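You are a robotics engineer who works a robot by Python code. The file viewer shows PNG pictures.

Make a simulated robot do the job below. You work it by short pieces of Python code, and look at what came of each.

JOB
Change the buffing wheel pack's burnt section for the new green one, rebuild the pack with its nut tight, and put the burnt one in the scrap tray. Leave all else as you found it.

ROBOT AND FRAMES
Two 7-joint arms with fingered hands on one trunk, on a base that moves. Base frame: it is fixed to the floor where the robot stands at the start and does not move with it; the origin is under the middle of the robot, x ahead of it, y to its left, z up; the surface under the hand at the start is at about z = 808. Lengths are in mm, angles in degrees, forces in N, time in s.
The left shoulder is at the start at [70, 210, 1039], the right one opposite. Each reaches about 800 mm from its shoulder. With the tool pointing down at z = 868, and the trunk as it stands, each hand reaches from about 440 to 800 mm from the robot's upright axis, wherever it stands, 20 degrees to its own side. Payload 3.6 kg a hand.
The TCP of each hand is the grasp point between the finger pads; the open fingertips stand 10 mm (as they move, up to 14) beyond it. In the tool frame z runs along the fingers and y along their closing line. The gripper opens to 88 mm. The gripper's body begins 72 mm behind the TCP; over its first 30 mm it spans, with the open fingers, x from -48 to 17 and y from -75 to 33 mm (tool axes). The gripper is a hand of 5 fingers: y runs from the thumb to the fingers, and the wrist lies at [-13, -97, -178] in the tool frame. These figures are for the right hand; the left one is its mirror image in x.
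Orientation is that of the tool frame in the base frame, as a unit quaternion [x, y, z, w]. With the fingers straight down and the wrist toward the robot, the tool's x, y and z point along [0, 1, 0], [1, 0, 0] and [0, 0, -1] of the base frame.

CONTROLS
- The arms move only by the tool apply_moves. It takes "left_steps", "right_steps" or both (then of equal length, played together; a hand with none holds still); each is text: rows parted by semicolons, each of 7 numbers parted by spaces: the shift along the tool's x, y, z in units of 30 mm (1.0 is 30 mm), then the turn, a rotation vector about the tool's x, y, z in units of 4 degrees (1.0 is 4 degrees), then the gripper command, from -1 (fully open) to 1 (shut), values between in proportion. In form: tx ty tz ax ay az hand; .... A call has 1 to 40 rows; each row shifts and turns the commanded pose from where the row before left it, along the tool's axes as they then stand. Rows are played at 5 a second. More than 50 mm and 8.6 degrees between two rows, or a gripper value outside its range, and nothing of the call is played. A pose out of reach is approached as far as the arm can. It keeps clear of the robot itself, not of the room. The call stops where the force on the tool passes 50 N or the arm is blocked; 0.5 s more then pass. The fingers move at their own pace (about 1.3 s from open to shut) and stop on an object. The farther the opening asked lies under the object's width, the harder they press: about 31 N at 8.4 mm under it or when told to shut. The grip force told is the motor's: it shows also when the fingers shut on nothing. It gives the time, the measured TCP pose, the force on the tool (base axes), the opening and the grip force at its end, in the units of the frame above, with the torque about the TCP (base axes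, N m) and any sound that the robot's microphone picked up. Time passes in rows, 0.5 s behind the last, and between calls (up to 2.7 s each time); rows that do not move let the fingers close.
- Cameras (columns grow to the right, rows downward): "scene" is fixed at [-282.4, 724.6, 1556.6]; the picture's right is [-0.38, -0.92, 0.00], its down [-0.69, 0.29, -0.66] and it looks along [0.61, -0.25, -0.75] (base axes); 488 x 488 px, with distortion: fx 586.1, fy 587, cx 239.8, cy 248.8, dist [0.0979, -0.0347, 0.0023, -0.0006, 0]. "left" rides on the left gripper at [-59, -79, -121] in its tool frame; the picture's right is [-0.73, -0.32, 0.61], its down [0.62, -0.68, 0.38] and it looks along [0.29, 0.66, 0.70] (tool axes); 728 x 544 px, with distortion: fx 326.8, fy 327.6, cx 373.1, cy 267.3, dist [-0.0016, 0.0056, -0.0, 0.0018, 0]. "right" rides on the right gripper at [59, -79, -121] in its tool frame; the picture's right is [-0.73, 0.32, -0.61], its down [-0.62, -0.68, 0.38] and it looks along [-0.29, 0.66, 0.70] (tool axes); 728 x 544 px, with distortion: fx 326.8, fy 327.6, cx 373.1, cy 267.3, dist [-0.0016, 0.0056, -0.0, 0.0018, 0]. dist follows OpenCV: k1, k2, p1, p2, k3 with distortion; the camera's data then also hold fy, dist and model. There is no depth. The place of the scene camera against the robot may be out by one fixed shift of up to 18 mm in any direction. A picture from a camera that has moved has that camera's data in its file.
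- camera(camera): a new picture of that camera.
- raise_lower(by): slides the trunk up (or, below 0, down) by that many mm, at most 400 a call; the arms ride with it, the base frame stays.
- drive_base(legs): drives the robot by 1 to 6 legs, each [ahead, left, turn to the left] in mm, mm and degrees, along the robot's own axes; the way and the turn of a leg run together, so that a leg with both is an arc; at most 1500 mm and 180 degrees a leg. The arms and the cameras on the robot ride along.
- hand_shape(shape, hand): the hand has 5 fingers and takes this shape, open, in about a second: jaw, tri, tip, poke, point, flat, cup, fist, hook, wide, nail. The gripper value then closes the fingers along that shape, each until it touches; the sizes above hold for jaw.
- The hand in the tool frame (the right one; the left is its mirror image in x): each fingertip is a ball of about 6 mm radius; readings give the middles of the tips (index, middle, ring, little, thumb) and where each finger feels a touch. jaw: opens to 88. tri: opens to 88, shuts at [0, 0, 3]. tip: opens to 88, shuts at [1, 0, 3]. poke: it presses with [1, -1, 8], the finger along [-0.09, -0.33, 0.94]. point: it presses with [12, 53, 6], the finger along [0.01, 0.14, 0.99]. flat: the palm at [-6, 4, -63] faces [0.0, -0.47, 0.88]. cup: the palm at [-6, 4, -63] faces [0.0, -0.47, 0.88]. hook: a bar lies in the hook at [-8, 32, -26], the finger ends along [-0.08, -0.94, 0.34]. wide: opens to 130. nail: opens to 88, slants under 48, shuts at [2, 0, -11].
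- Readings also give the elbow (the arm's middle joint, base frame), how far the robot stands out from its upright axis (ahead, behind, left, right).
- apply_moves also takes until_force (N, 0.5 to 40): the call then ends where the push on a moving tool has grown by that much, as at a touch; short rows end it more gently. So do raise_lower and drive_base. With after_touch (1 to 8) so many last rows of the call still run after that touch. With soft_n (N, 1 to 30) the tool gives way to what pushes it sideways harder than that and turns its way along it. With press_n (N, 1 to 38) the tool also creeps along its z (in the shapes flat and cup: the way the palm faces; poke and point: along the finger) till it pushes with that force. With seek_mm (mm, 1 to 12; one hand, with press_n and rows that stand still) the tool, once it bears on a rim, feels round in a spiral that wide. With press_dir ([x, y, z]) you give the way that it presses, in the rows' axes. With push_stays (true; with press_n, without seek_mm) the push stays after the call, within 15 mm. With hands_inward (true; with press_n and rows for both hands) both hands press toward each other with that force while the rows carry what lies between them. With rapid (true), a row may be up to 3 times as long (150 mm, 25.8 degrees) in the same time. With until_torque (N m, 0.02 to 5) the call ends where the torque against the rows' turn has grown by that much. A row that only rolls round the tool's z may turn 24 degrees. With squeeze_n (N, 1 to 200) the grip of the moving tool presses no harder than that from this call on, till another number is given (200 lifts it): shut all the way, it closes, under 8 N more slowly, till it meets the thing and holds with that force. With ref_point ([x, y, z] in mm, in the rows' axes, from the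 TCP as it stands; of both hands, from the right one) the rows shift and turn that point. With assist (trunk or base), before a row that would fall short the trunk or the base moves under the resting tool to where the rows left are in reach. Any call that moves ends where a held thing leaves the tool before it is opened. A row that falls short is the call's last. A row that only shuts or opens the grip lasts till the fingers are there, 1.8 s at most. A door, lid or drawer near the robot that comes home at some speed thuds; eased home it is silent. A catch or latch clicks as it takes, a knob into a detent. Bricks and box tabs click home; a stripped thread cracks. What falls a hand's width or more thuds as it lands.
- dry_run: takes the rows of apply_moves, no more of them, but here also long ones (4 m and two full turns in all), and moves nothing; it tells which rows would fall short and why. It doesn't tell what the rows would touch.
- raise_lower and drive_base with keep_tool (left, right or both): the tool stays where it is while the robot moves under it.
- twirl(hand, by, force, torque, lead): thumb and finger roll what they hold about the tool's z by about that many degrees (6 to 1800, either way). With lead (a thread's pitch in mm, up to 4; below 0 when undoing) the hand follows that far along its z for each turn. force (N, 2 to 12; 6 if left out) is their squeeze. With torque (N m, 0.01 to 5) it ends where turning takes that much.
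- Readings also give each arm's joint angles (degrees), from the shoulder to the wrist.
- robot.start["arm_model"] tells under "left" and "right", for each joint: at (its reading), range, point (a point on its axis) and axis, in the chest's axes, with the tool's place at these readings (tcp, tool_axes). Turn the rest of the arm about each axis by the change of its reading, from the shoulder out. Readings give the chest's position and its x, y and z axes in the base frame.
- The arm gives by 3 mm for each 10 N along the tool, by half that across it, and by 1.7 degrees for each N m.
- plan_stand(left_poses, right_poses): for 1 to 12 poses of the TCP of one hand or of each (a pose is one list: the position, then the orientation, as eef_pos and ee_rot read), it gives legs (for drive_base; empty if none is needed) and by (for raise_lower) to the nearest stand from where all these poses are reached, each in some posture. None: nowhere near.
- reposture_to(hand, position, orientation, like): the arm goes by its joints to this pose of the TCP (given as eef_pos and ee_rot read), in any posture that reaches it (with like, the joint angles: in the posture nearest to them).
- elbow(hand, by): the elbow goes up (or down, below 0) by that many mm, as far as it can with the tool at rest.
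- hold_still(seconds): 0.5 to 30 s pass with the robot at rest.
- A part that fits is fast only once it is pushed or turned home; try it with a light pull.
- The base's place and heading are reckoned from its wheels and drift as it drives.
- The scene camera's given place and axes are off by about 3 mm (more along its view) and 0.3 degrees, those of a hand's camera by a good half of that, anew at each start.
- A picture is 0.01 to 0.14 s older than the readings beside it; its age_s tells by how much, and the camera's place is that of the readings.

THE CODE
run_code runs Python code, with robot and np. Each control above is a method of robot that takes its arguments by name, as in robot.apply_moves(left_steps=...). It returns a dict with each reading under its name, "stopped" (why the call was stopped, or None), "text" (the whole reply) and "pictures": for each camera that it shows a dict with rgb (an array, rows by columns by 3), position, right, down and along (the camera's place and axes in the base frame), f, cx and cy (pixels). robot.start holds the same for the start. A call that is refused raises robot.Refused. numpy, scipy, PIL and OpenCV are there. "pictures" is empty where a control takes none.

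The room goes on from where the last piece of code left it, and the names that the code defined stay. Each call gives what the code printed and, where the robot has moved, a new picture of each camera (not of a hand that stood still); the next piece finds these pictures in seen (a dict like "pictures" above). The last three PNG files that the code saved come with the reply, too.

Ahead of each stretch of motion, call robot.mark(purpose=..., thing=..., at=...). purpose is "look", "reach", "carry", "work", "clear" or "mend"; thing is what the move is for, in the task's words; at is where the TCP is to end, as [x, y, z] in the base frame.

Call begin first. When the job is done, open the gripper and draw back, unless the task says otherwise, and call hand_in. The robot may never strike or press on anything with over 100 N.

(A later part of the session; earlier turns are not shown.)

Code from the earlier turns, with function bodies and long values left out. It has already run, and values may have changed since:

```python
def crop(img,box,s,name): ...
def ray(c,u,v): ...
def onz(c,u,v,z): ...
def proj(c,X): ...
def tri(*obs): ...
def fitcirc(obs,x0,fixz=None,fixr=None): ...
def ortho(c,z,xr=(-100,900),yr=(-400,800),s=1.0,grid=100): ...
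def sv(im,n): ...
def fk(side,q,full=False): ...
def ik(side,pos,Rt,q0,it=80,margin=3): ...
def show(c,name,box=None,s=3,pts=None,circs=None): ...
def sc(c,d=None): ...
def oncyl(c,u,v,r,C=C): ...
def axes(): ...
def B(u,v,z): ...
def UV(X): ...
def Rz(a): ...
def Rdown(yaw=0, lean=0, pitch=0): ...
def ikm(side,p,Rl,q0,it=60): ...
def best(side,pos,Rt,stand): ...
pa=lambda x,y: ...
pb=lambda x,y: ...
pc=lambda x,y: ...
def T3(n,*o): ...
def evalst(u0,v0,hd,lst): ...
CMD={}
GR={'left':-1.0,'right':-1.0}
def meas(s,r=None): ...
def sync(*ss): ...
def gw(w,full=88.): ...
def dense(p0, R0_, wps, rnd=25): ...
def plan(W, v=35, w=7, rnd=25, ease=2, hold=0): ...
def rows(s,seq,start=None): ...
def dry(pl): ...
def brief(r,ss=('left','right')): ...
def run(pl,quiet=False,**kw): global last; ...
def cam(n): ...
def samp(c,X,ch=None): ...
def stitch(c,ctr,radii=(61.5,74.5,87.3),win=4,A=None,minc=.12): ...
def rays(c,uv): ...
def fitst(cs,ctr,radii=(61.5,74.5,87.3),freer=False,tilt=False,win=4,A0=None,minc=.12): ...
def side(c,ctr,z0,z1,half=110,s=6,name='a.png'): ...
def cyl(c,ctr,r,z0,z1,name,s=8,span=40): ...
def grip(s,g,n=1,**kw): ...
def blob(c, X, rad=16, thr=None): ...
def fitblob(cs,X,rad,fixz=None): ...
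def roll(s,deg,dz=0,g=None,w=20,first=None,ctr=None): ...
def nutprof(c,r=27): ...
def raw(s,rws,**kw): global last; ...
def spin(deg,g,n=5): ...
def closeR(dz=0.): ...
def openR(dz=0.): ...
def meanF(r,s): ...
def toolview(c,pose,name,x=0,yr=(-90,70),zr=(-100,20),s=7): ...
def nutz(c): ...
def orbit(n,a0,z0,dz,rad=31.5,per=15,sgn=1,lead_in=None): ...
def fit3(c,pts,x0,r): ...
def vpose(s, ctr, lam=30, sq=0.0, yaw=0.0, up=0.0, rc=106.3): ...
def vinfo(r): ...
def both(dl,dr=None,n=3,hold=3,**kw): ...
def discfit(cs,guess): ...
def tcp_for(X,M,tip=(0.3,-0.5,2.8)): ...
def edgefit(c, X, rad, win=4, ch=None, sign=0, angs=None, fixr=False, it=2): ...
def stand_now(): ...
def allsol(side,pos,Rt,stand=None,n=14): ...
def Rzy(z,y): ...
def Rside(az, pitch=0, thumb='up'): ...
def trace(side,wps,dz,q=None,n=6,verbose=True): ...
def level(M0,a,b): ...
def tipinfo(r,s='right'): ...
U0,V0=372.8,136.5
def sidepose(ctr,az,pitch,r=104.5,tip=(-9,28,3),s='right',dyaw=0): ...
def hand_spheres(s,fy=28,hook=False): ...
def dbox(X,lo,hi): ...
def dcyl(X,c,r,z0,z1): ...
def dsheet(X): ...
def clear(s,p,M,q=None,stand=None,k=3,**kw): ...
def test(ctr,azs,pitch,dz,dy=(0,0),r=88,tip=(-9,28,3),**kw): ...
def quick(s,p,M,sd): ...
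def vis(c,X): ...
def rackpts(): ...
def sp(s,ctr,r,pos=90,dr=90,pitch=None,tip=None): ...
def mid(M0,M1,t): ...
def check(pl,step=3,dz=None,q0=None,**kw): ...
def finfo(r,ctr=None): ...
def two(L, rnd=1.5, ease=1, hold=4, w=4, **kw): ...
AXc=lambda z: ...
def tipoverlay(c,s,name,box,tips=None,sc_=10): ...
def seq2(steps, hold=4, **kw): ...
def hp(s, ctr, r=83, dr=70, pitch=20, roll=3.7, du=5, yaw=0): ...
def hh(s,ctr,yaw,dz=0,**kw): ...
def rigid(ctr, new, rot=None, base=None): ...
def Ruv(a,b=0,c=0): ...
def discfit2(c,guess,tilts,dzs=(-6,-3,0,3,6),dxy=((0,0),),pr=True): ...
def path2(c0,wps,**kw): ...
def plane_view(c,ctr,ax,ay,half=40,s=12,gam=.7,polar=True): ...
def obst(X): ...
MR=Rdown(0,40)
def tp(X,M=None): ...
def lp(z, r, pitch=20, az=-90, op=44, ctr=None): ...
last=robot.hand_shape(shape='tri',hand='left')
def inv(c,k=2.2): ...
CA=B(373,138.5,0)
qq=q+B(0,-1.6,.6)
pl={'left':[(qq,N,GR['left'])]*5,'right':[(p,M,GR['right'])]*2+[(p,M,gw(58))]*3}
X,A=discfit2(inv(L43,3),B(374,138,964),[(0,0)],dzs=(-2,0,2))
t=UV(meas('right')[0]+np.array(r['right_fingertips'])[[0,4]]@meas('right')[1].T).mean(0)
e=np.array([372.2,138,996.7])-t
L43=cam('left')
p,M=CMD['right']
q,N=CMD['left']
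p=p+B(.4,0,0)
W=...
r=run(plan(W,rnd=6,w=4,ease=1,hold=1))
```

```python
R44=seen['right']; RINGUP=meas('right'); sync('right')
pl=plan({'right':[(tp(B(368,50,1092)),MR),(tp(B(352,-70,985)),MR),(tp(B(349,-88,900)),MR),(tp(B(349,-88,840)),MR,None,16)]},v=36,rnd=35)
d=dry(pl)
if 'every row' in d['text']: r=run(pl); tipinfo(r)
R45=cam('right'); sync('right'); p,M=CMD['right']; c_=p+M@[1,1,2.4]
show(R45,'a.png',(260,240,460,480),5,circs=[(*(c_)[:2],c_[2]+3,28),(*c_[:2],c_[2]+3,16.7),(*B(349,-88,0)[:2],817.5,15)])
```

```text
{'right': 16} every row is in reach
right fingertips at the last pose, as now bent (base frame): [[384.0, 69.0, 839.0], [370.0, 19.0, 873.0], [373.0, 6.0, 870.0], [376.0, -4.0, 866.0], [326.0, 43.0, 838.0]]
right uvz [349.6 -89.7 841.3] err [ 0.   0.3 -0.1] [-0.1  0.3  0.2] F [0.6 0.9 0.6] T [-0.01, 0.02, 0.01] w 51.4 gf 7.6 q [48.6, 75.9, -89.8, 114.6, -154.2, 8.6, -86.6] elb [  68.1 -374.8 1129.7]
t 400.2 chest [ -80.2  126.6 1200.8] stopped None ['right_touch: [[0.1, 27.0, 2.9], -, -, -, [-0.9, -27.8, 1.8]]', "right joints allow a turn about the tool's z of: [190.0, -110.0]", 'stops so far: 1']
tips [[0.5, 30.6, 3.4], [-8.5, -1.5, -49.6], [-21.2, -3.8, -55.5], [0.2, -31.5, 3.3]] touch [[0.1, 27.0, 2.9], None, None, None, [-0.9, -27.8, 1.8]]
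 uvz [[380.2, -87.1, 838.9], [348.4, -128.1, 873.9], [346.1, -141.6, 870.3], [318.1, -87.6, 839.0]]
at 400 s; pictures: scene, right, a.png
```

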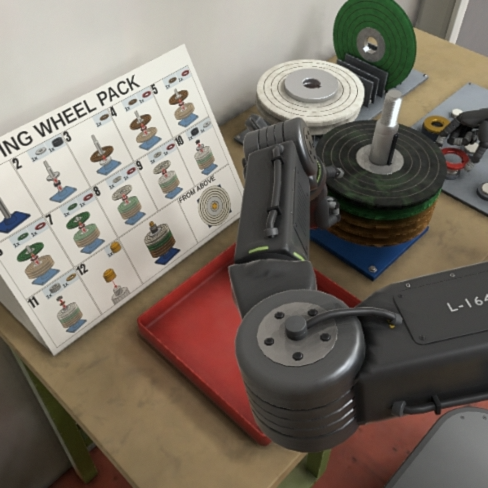

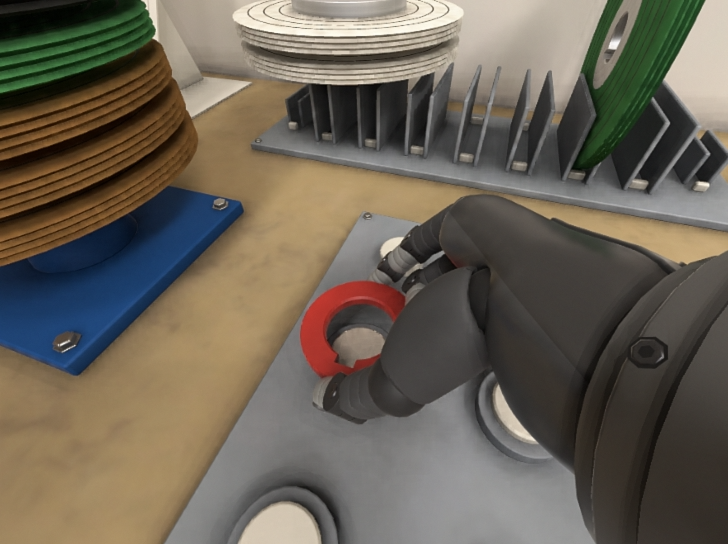

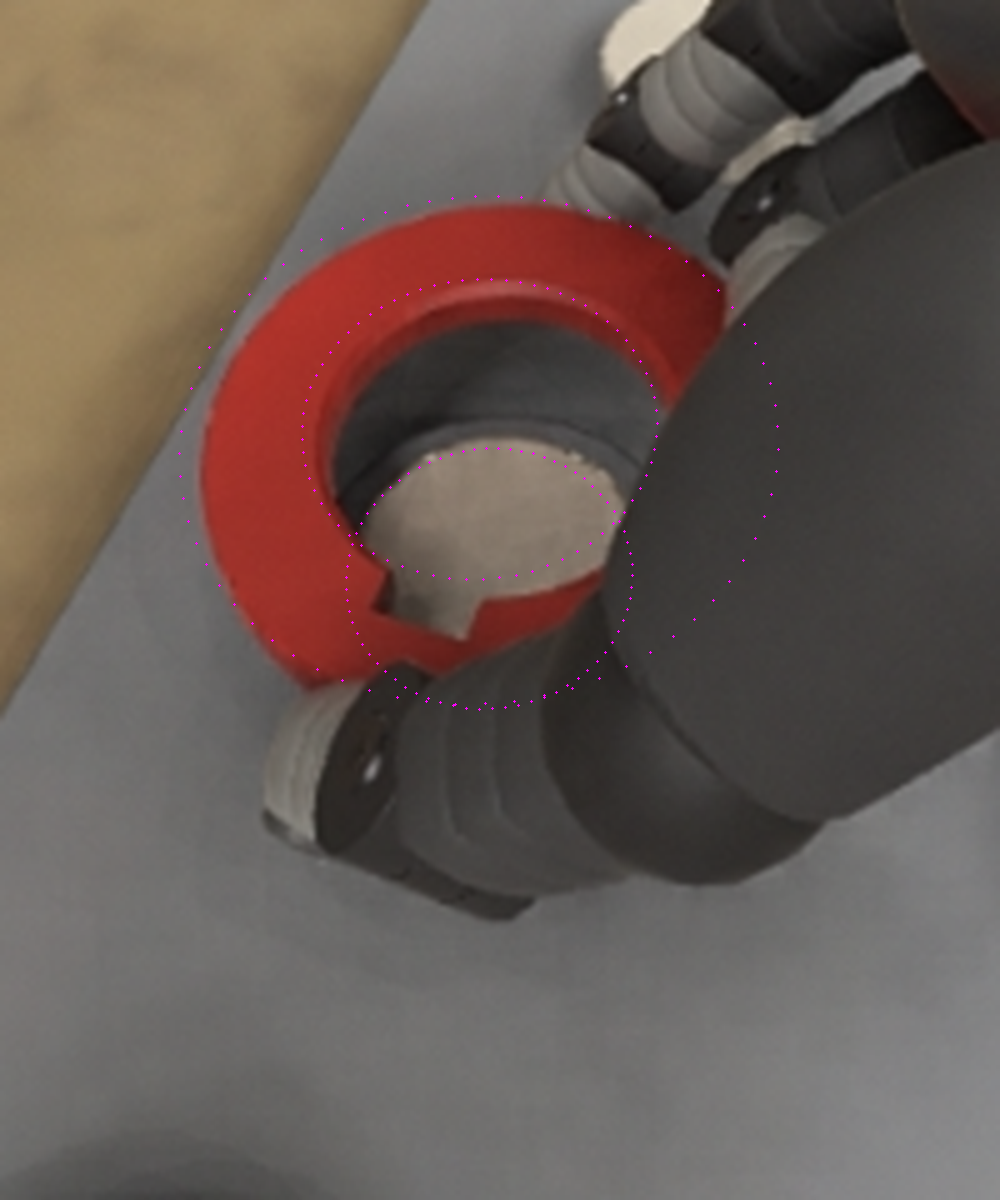

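```python
zf=lambda pts,x0,y0,s:[((x+.5)/s-.5+x0,(y+.5)/s-.5+y0) for x,y in pts]
ro=zf([(305,686),(250,625),(212,540),(200,465),(215,385),(265,310),(340,245),(430,210),(510,203),(600,215),(670,243),(722,280)],260,240,5)
pg=zf([(367,525),(390,485),(430,455),(490,438),(550,444),(600,470),(624,505)],260,240,5)
a,e=fitcirc([(R45,ro)],[*c_[:2],c_[2]+2,28],fixr=28); print('ring',UV(a[:3]),np.abs(e).max())
for zz in (840,841.5): a,e=fitcirc([(R45,ro)],[*c_[:2],zz,28],fixz=zz); print('ring',UV([*a[:2],zz]),a[3],np.abs(e).max())
print(fit3(R45,ro,c_+[0,0,2],28))
for zz in (816,817.5,819): a,e=fitcirc([(R45,pg)],[*B(349,-88,0)[:2],zz,15],fixz=zz,fixr=15); print('peg',UV([*a[:2],zz]),np.abs(e).max())
print(fitblob([R45],B(267,-88,817.5),15,fixz=817.5))
```

```text
ring [347.9 -91.1 846. ] 0.7
ring [351.6 -89.6 840. ] 29.322635805119432 0.8
ring [350.7 -89.9 841.5] 28.990681399111818 0.8
(array([346.5, -92.8, 846.6]), array([ 5.6, -1.7,  0. ]), np.float64(0.23))
peg [351.7 -88.1 816. ] 0.2
peg [350.7 -88.5 817.5] 0.3
peg [349.8 -88.9 819. ] 0.3
Traceback (most recent call last):
  File "code133", line 9, in <module>
    print(fitblob([R45],B(267,-88,817.5),15,fixz=817.5))
          ~~~~~~~^^^^^^^^^^^^^^^^^^^^^^^^^^^^^^^^^^^^^^
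  File "code23", line 18, in fitblob
    obs=[(c,rays(c,blob(c,X,rad))) for c in cs]
            ~~~~^^^^^^^^^^^^^^^^^
  File "code19", line 23, in rays
    p=cv2.undistortPoints(np.array(uv,float).reshape(-1,1,2),K,np.array(c['dist'],float))[:,0]
      ~~~~~~~~~~~~~~~~~~~^^^^^^^^^^^^^^^^^^^^^^^^^^^^^^^^^^^^^^^^^^^^^^^^^^^^^^^^^^^^^^^^
cv2.error: OpenCV(4.12.0) /io/opencv/modules/calib3d/src/undistort.dispatch.cpp:347: error: (-215:Assertion failed) CV_IS_MAT(_src) && CV_IS_MAT(_dst) && (_src->rows == 1 || _src->cols == 1) && (_dst->rows == 1 || _dst->cols == 1) && _src->cols + _src->rows - 1 == _dst->rows + _dst->cols - 1 && (CV_MAT_TYPE(_src->type) == CV_32FC2 || CV_MAT_TYPE(_src->type) == CV_64FC2) && (CV_MAT_TYPE(_dst->type) == CV_32FC2 || CV_MAT_TYPE(_dst->type) == CV_64FC2) in function 'cvUndistortPointsInternal'
at 400 s; pictures: none, as the robot has not moved
```

```python
t=p+B(0.6,1.5,0)
r=run(plan({'right':[(np.r_[t[:2],828],M,None,4),(np.r_[t[:2],815],M,None,2)]},ease=1,rnd=1),until_force=2.5); tipinfo(r)
R46=cam('right'); show(R46,'a.png',(260,240,460,480),5)
```

```text
right uvz [350.4 -86.8 821.4] err [0.2 1.4 6.4] [-0. -0.  0.] F [-1.1  0.4  0.8] T [0.01, -0.01, -0.02] w 49.9 gf 7.8 q [35.2, 73.0, -76.6, 111.7, -145.6, 9.2, -98.8] elb [  63.3 -368.1 1108.8]
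t 402.6 chest [ -79.5  126.6 1199.6] stopped stopped in row 9 (right hand): the force on the tool changed by as much as was asked; the commanded pose now lies on the row's line, as far along as the tool got ['right_touch: [[-0.2, 26.6, 2.6], -, -, -, [0.1, -29.0, 1.6]]', "right joints allow a turn about the tool's z of: [190.0, -110.0]", 'stops so far: 1', "stopped in row 9 (right hand): the force on the tool changed by as much as was asked; the commanded pose now lies on the row's line, as far along as the tool got"]
tips [[0.5, 29.4, 3.7], [-8.5, -1.5, -49.6], [-21.2, -3.8, -55.5], [0.6, -32.9, 2.5]] touch [[-0.2, 26.6, 2.6], None, None, None, [0.1, -29.0, 1.6]]
 uvz [[379.8, -84.0, 818.7], [349.2, -125.2, 854.0], [346.9, -138.7, 850.4], [317.5, -84.9, 820.0]]
at 403 s; pictures: scene, right, a.png
```

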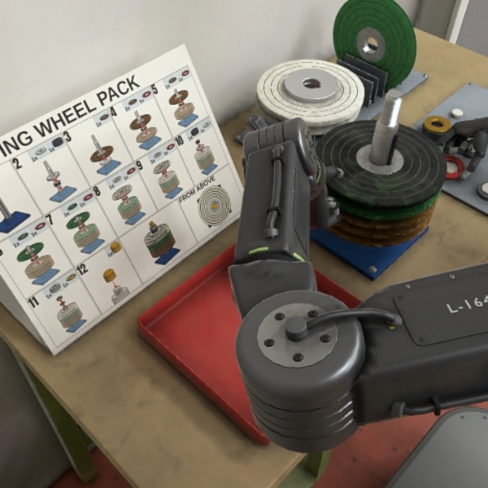

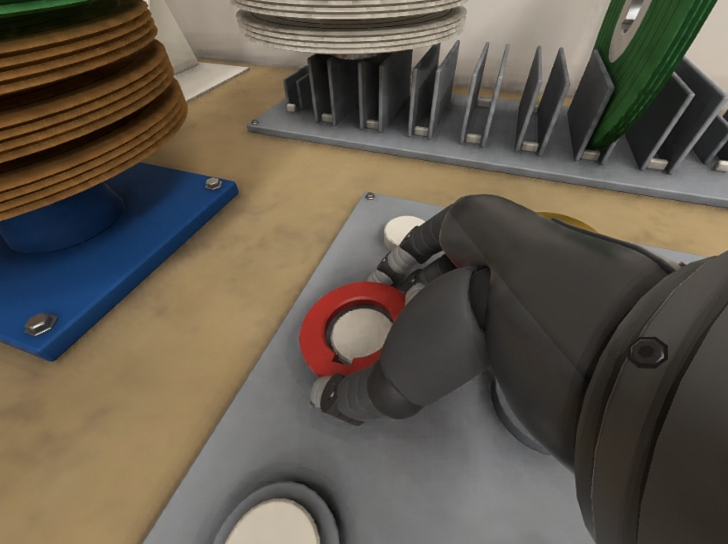

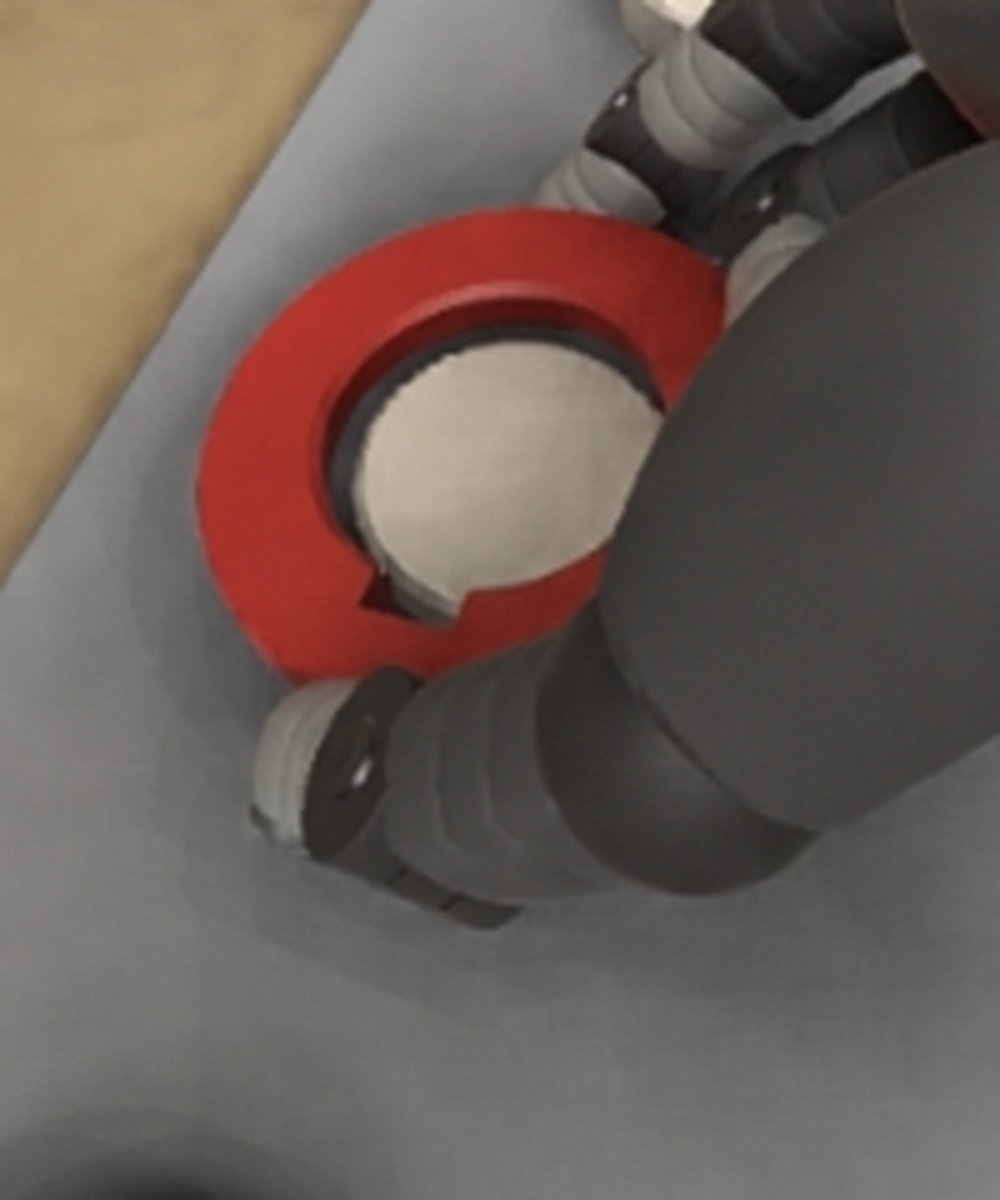

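```python
p,M=CMD['right']
r=run(plan({'right':[(p+B(.8,-2.6,0),M,None,1.5),(p+B(.8,-2.6,-6.5),M,None,1.6)]},ease=0,rnd=0),until_force=3); tipinfo(r)
R46=cam('right'); show(R46,'a.png',(260,240,460,480),5)
```

```text
right uvz [350.  -90.  819.9] err [-1.2 -0.6  5. ] [-0. -0.  0.] F [-1.2  2.3 -0.4] T [-0.01, 0.03, -0.04] w 49.5 gf 8.1 q [36.0, 73.1, -77.8, 110.8, -144.6, 8.1, -99.7] elb [  61.8 -366.2 1111.5]
t 404.4 chest [ -79.7  127.  1199.6] stopped stopped in row 6 (right hand): the force on the tool changed by as much as was asked; the commanded pose now lies on the row's line, as far along as the tool got ['right_touch: [[-0.7, 26.4, 3.7], -, -, -, [0.2, -29.9, 1.8]]', "right joints allow a turn about the tool's z of: [190.0, -110.0]", 'stops so far: 1', "stopped in row 6 (right hand): the force on the tool changed by as much as was asked; the commanded pose now lies on the row's line, as far along as the tool got"]
tips [[0.3, 28.7, 2.8], [-8.5, -1.5, -49.6], [-21.2, -3.8, -55.5], [0.2, -33.7, 2.3]] touch [[-0.7, 26.4, 3.7], None, None, None, [0.2, -29.9, 1.8]]
 uvz [[378.7, -87.9, 817.8], [348.8, -128.4, 852.5], [346.6, -141.9, 848.9], [316.3, -88.5, 818.4]]
at 404 s; pictures: scene, a.png
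```

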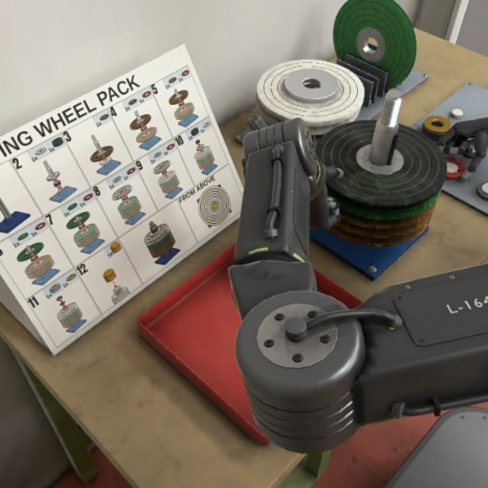

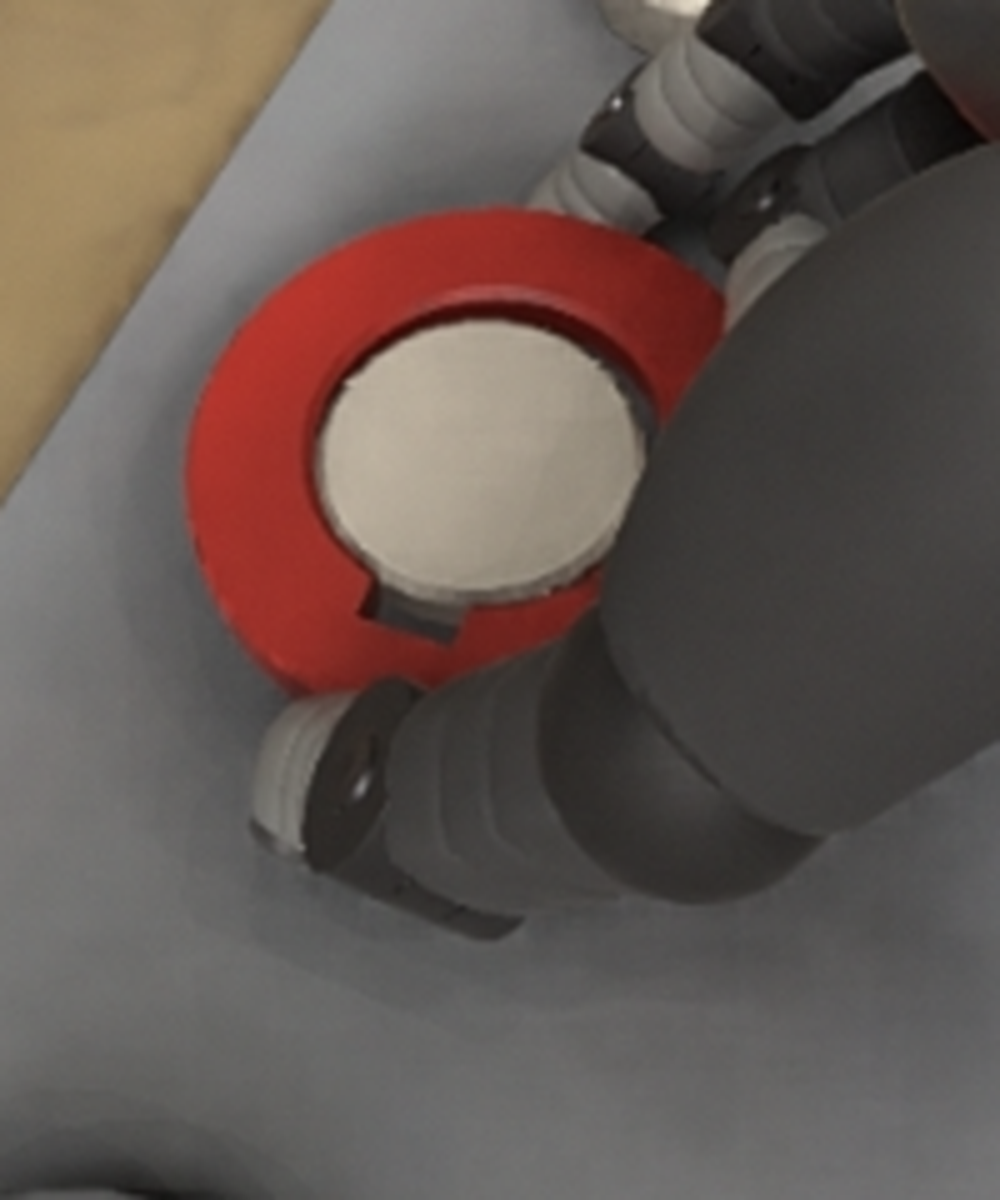

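```python
p,M=CMD['right']
r=run(plan({'right':[(p+B(-1.3,1.3,-2.6),M,None,1.6)]},ease=0,rnd=0,hold=1),quiet=True); print(meanF(r,'right'),UV(meas('right')[0]))
RINGPEG=meas('right'); RP2=cam('right'); sync('right'); p,M=CMD['right']
robot.mark(purpose="clear",thing="red spacer ring",at=(p+B(20,-30,110)).round().tolist())
r=grip('right',gw(66),quiet=True); RP3=cam('right')
r=run(plan({'right':[(p+[0,0,25],M,None,12),(p+B(20,-30,110),M,None,30)]},ease=1,rnd=10))
show(RP2,'a.png',(260,240,460,480),4); show(RP3,'b.png',(260,240,460,480),4)
```

```text
[ 0.  -0.4  4.1] [350.1 -90.4 817.5]
right uvz [ 368.8 -121.1  925.1] err [-1.3 -0.7 -2.4] [-0. -0.  0.] F [ 0.3  0.2 -0.4] T [-0.01, 0.0, -0.02] w 66.0 gf 0.2 q [62.6, 84.3, -89.9, 118.6, -97.4, 15.7, -136.1] elb [  42.4 -387.2 1173. ]
t 409.8 chest [ -79.3  126.5 1199.7] stopped None ["right joints allow a turn about the tool's z of: [0.0, 0.0]", 'stops so far: 1']
at 410 s; pictures: scene, right, a.png, b.png
```

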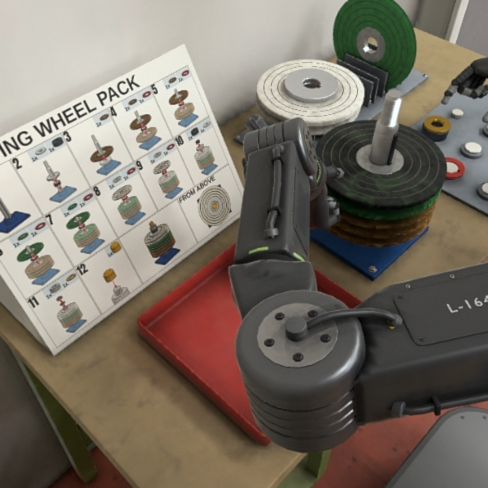

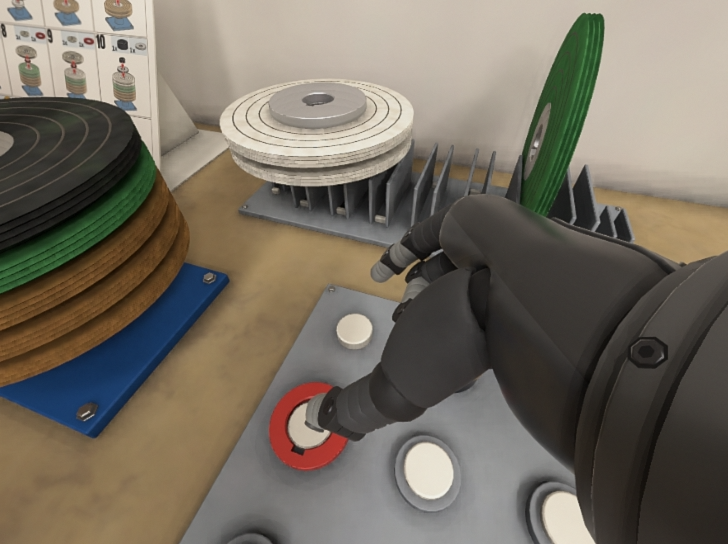

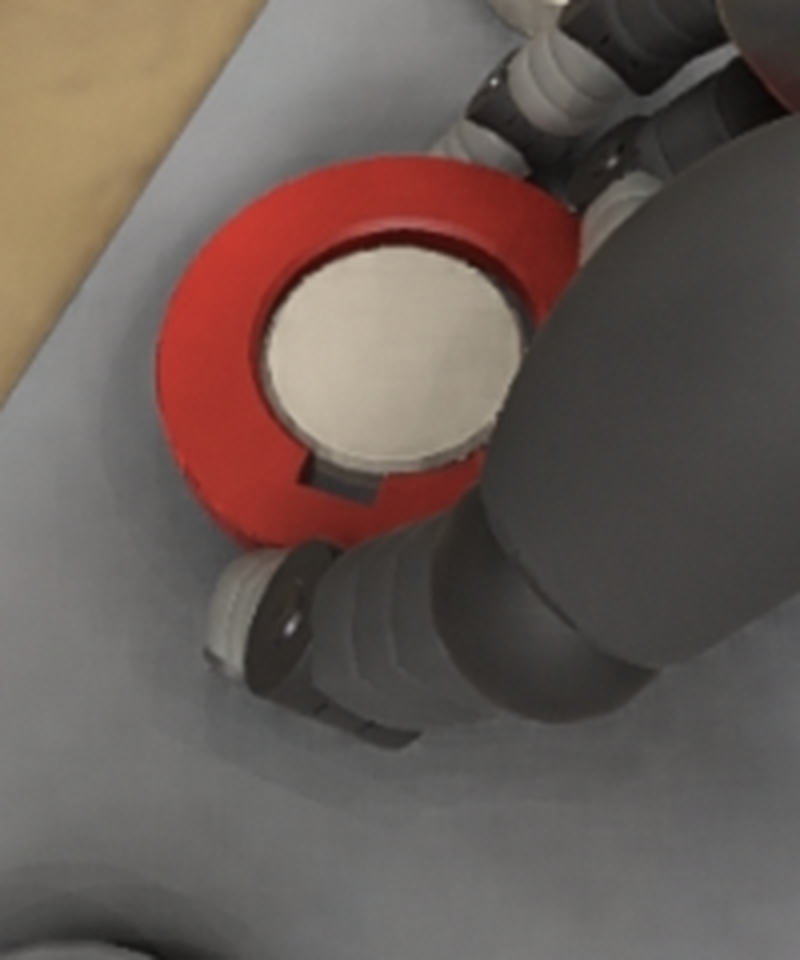

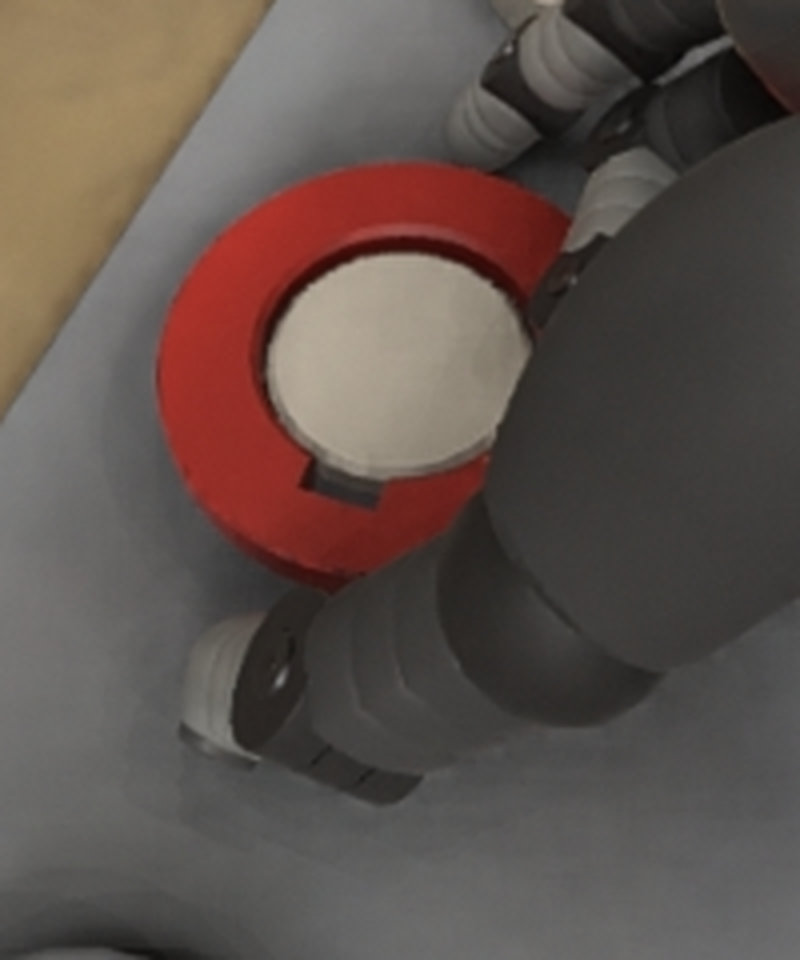

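```python
def linfo(r,s='left',ctr=None):
    ctr=B(U0,V0+1,0) if ctr is None else ctr
    p,M=meas(s,r); t=np.array(r[s+'_fingertips']); X=p+t@M.T
    print(s,'err',UV(p-CMD[s][0]),'F',meanF(r,s),'T',np.round(UV(r[s+'_torque']),2).tolist(),'w',r[s+'_grip_width'],'gf',r[s+'_grip_force'],'q',r[s+'_joint angles'])
    print('   r',np.linalg.norm((X-ctr)[:,:2],axis=1).round(1),'z',X[:,2].round(1),'tool',t.tolist())
    T=r.get(s+'_touch')
    if T: print('   touch',[None if a is None else (round(float(np.linalg.norm((p+M@np.array(a)-ctr)[:2])),1),round(float((p+M@np.array(a))[2]),1)) for a in T])
    print('   t',r['time_s'],r['stopped'],[l for l in r['text'].split('\n') if 'heard' in l])
sync('left'); L47=cam('left'); X,A=discfit2(inv(L47),B(374,138,964),[(0,0)],dzs=(-2,0,2)); linfo(last)
zg=X[2]-16.3; CA=np.r_[X[:2],0]-B(1,0,0)
robot.mark(purpose="reach",thing="burnt section",at=lp(zg,84,op=40,ctr=CA)[0].round().tolist())
r=run(plan({'left':[(*lp(zg,110,op=40,ctr=CA),None,5),(*lp(zg,97,op=40,ctr=CA),None,2.5)]},ease=1,rnd=1,hold=2),quiet=True); linfo(r)
L47=cam('left'); discfit2(inv(L47),B(374,138,965),[(0,0),(0,-3)],dzs=(-2,0,2)); show(L47,'b.png',(290,210,450,330),7)
```

```text
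ctr [373.6 138.4 964.8] tilt(u,v) [-0.2  0. ] 0.08 [219]
left err [0. 0. 0.] F [-0.2  0.3  0.1] T [-0.01, -0.02, -0.02] w 39.9 gf 0.0 q [73.9, 61.3, -83.9, 111.9, 103.1, -60.9, 133.4]
   r [121.8 121.3 158.4 164.  104. ] z [948.  948.6 996.1 997.9 998.4] tool [[-7.1, 26.1, 3.0], [7.2, 25.5, 3.1], [20.7, -6.7, -47.1], [29.2, -6.9, -51.9], [-0.1, -27.2, 2.1]]
   t 409.8 None []
left err [-1.3  2.6  0.5] F [0.1 7.9 1.5] T [0.12, -0.02, 0.0] w 39.4 gf 0.0 q [74.3, 58.5, -84.2, 113.3, 100.5, -60.4, 138.2]
   r [ 99.5 101.  138.2 144.1  83.1] z [949.2 949.8 997.  998.9 999.2] tool [[-6.8, 25.3, 4.1], [8.5, 25.2, 2.9], [20.7, -6.7, -47.1], [29.2, -6.9, -51.9], [-0.1, -27.2, 2.1]]
   touch [(99.1, 952.5), (98.9, 945.3), None, None, None]
   t 412.6 None []
ctr [373.6 136.4 966.2] tilt(u,v) [ 0.1 -2.3] 0.07 [213]
at 413 s; pictures: scene, left, b.png
```

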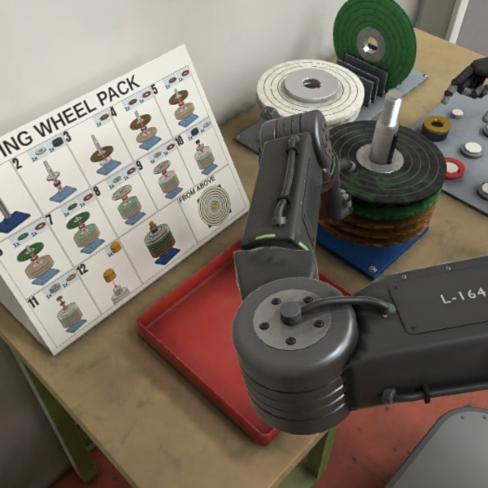

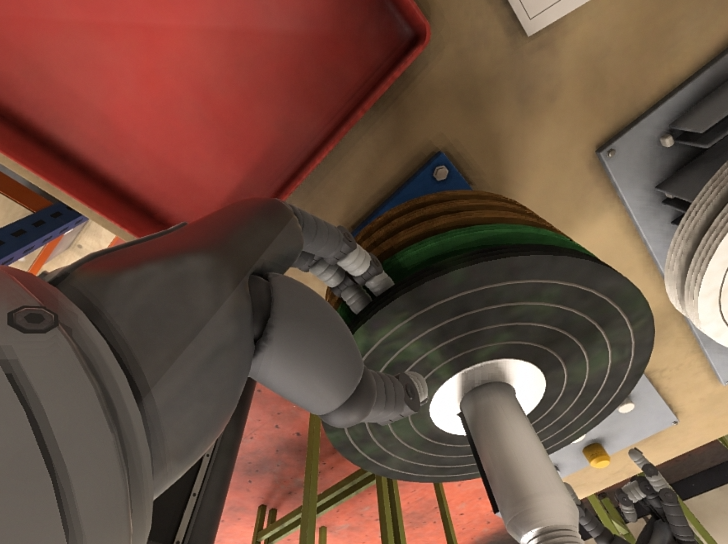

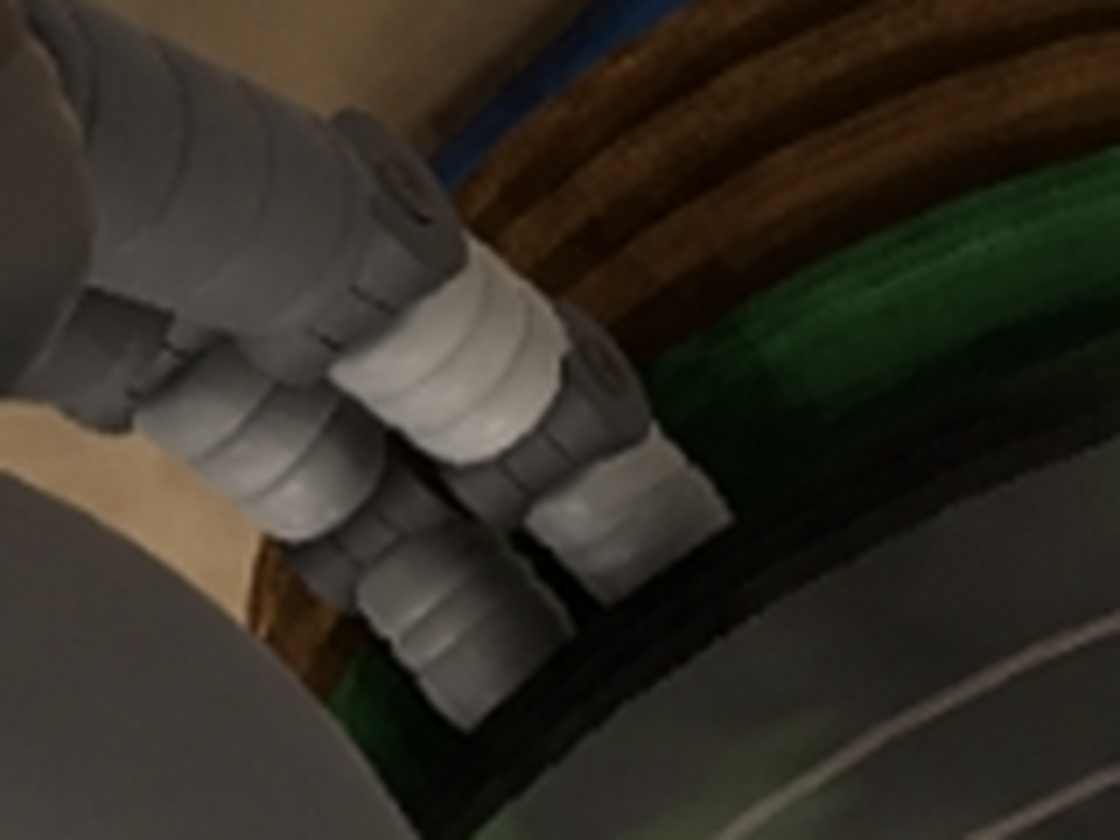

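```python
def lseq(items,ctr=None):
    # items: (z, r, pitch, opening) of the fingertips, one per row
    return [(*lp(z,r_,pitch=pt,op=op,ctr=CA if ctr is None else ctr),gw(op)) for z,r_,pt,op in items]
it=[(zg+1,94,20,40),(zg+2.2,91,20,40),(zg+3.4,88.5,19,36),(zg+4.4,87.5,16,31),(zg+5.2,87.5,13,26),(zg+5.8,87.5,10,21),(zg+6,87.5,7,17),(zg+6,87.5,5,13)]
sq=lseq(it); pl={'left':sq+[sq[-1]]}
r=run(pl,quiet=True); linfo(r)
p,M=CMD['left']
r=grip('left',1.0,squeeze_n=30,quiet=True); linfo(r)
L47=cam('left'); discfit2(inv(L47),B(374,138,966),[(0,0),(0,-3),(0,3)],dzs=(-2,0,2)); show(L47,'b.png',(290,230,470,400),6)
```

```text
left err [-0.5  6.3 -1.4] F [-1.  10.5  4.1] T [0.48, 0.03, -0.11] w 13.4 gf 6.0 q [64.3, 61.5, -79.8, 109.7, 112.7, -50.8, 121.7]
   r [ 95.4  95.8 152.6 158.5  94.9] z [953.5 954.6 975.6 976.8 976. ] tool [[-7.1, 12.1, 2.8], [6.6, 11.0, 2.3], [21.0, -3.9, -55.2], [30.9, -4.6, -59.5], [-2.1, -10.3, 0.6]]
   touch [(94.6, 958.1), (97.8, 948.6), None, None, (94.6, 971.5)]
   t 415.2 None []
left err [-0.6  5.7 -1.6] F [-2.2 12.5  4. ] T [0.52, 0.14, -0.05] w 10.5 gf 29.9 q [64.1, 61.5, -79.8, 109.7, 112.9, -50.8, 121.6]
   r [ 95.   95.  152.  157.8  94.2] z [953.9 954.5 975.2 976.4 974.8] tool [[-8.6, 11.5, 2.6], [5.9, 10.9, 2.4], [21.0, -3.9, -55.2], [30.9, -4.6, -59.5], [-2.3, -9.3, 0.9]]
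   touch [(94.2, 956.2), (95.2, 952.1), None, None, (93.6, 970.9)]
   t 416.2 None []
ctr [374.5 138.6 967.2] tilt(u,v) [ 0.5 -3.1] 0.08 [231]
at 416 s; pictures: scene, left, b.png
```

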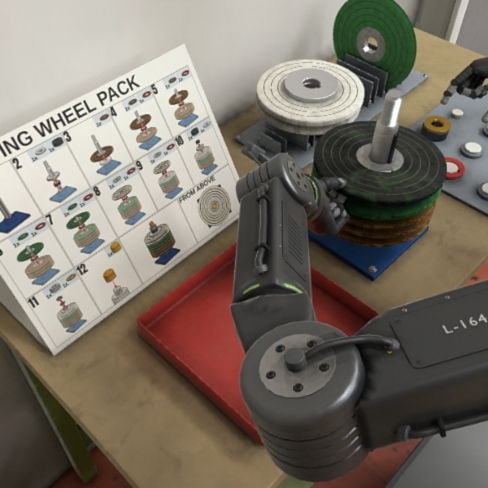

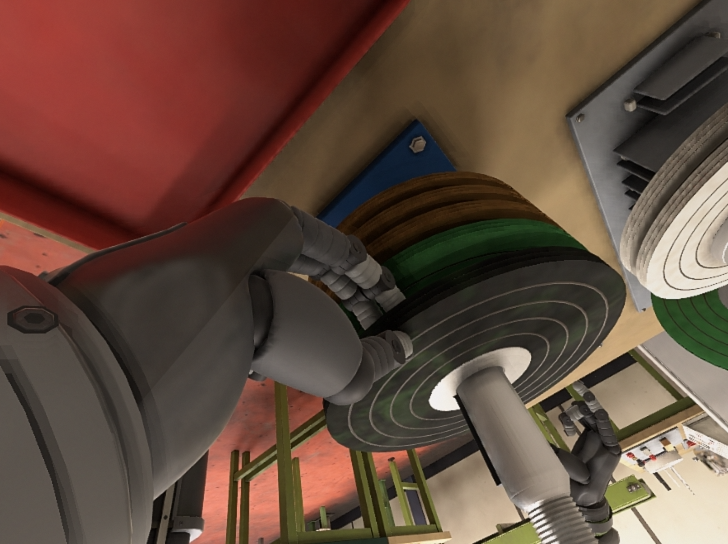

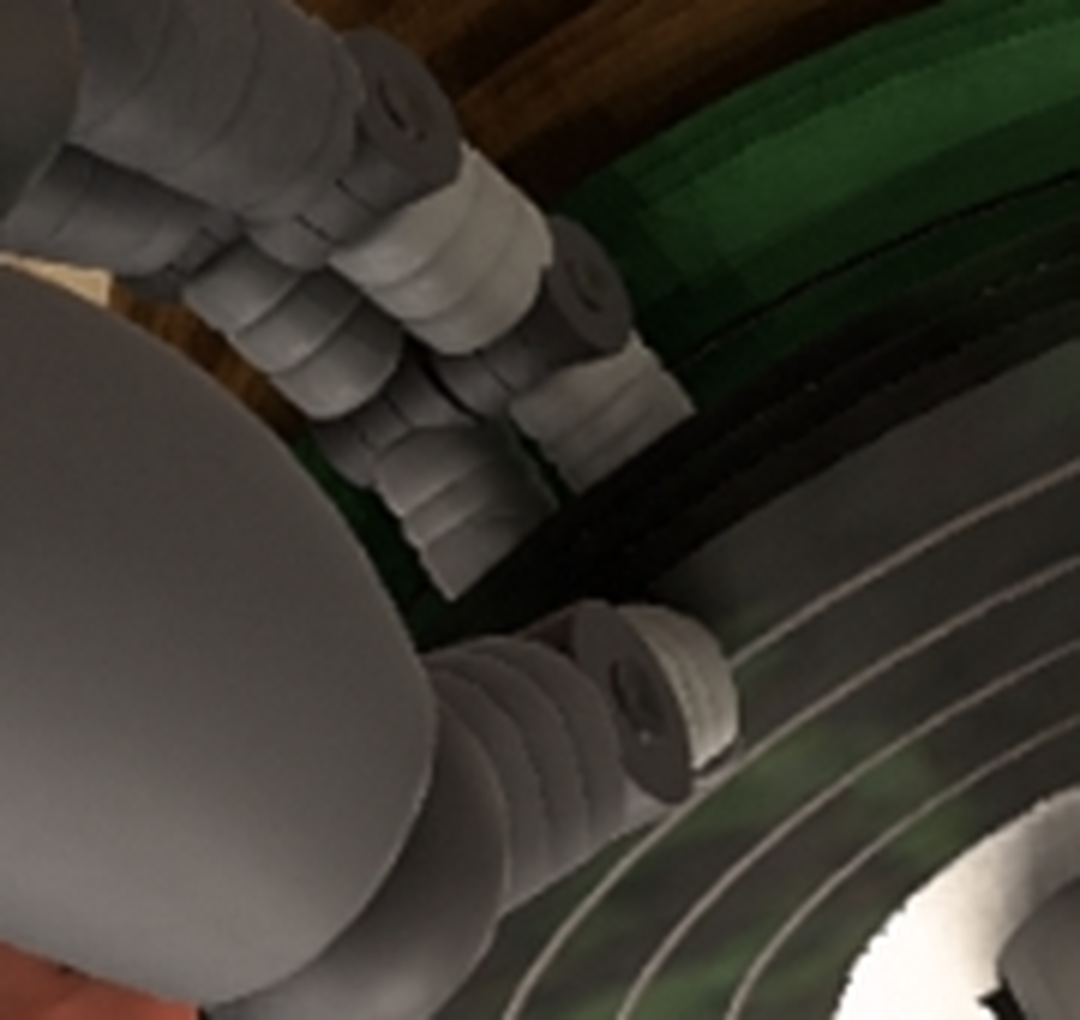

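```python
def about(s,pt,rot,shift=(0,0,0),base=None):
    p,M=base or CMD[s]; X=p+M@np.array(pt,float)
    return X+np.array(shift)+rot@(p-X),rot@M
sync('left'); PIN=(0,0,2)
p,M=CMD['left']; base=(p+B(.5,.8,0),M)
a1=about('left',PIN,Ruv(-5,-.5),B(0,0,0),base); a2=about('left',PIN,Ruv(-6,-.5),B(0,0,9),base)
print(UV(a1[1][:,2]))
robot.mark(purpose="carry",thing="burnt section",at=B(356,520,850).round().tolist())
r=run(plan({'left':[(*a1,None,2),(*a2,None,2.5)]},w=1.7,ease=1,rnd=0,hold=2),quiet=True); linfo(r)
L47=cam('left'); discfit2(inv(L47),B(374,138,978),[(0,0),(0,-3),(0,3)],dzs=(-6,-3,0,3)); show(L47,'b.png',(290,230,470,400),6)
```

```text
[ 0. -1. -0.]
left err [ 0.2  4.7 -1.2] F [-0.5 19.8 -0.3] T [-0.04, 0.16, 0.03] w 8.3 gf 30.7 q [59.6, 62.8, -76.4, 108.3, 120.9, -48.8, 112.8]
   r [ 96.6  96.5 157.3 164.  103.2] z [958.9 957.9 975.4 976.8 974.1] tool [[-7.9, 14.4, 5.2], [7.1, 15.3, 5.1], [20.4, -3.0, -54.4], [30.9, -4.6, -59.5], [-3.5, -0.9, -1.5]]
   touch [(96.5, 960.5), (92.5, 959.2), None, None, (97.7, 973.7)]
   t 418.4 None []
ctr [374.  138.9 981.4] tilt(u,v) [0.4 2.5] 0.15 [30]
at 418 s; pictures: scene, left, b.png
```

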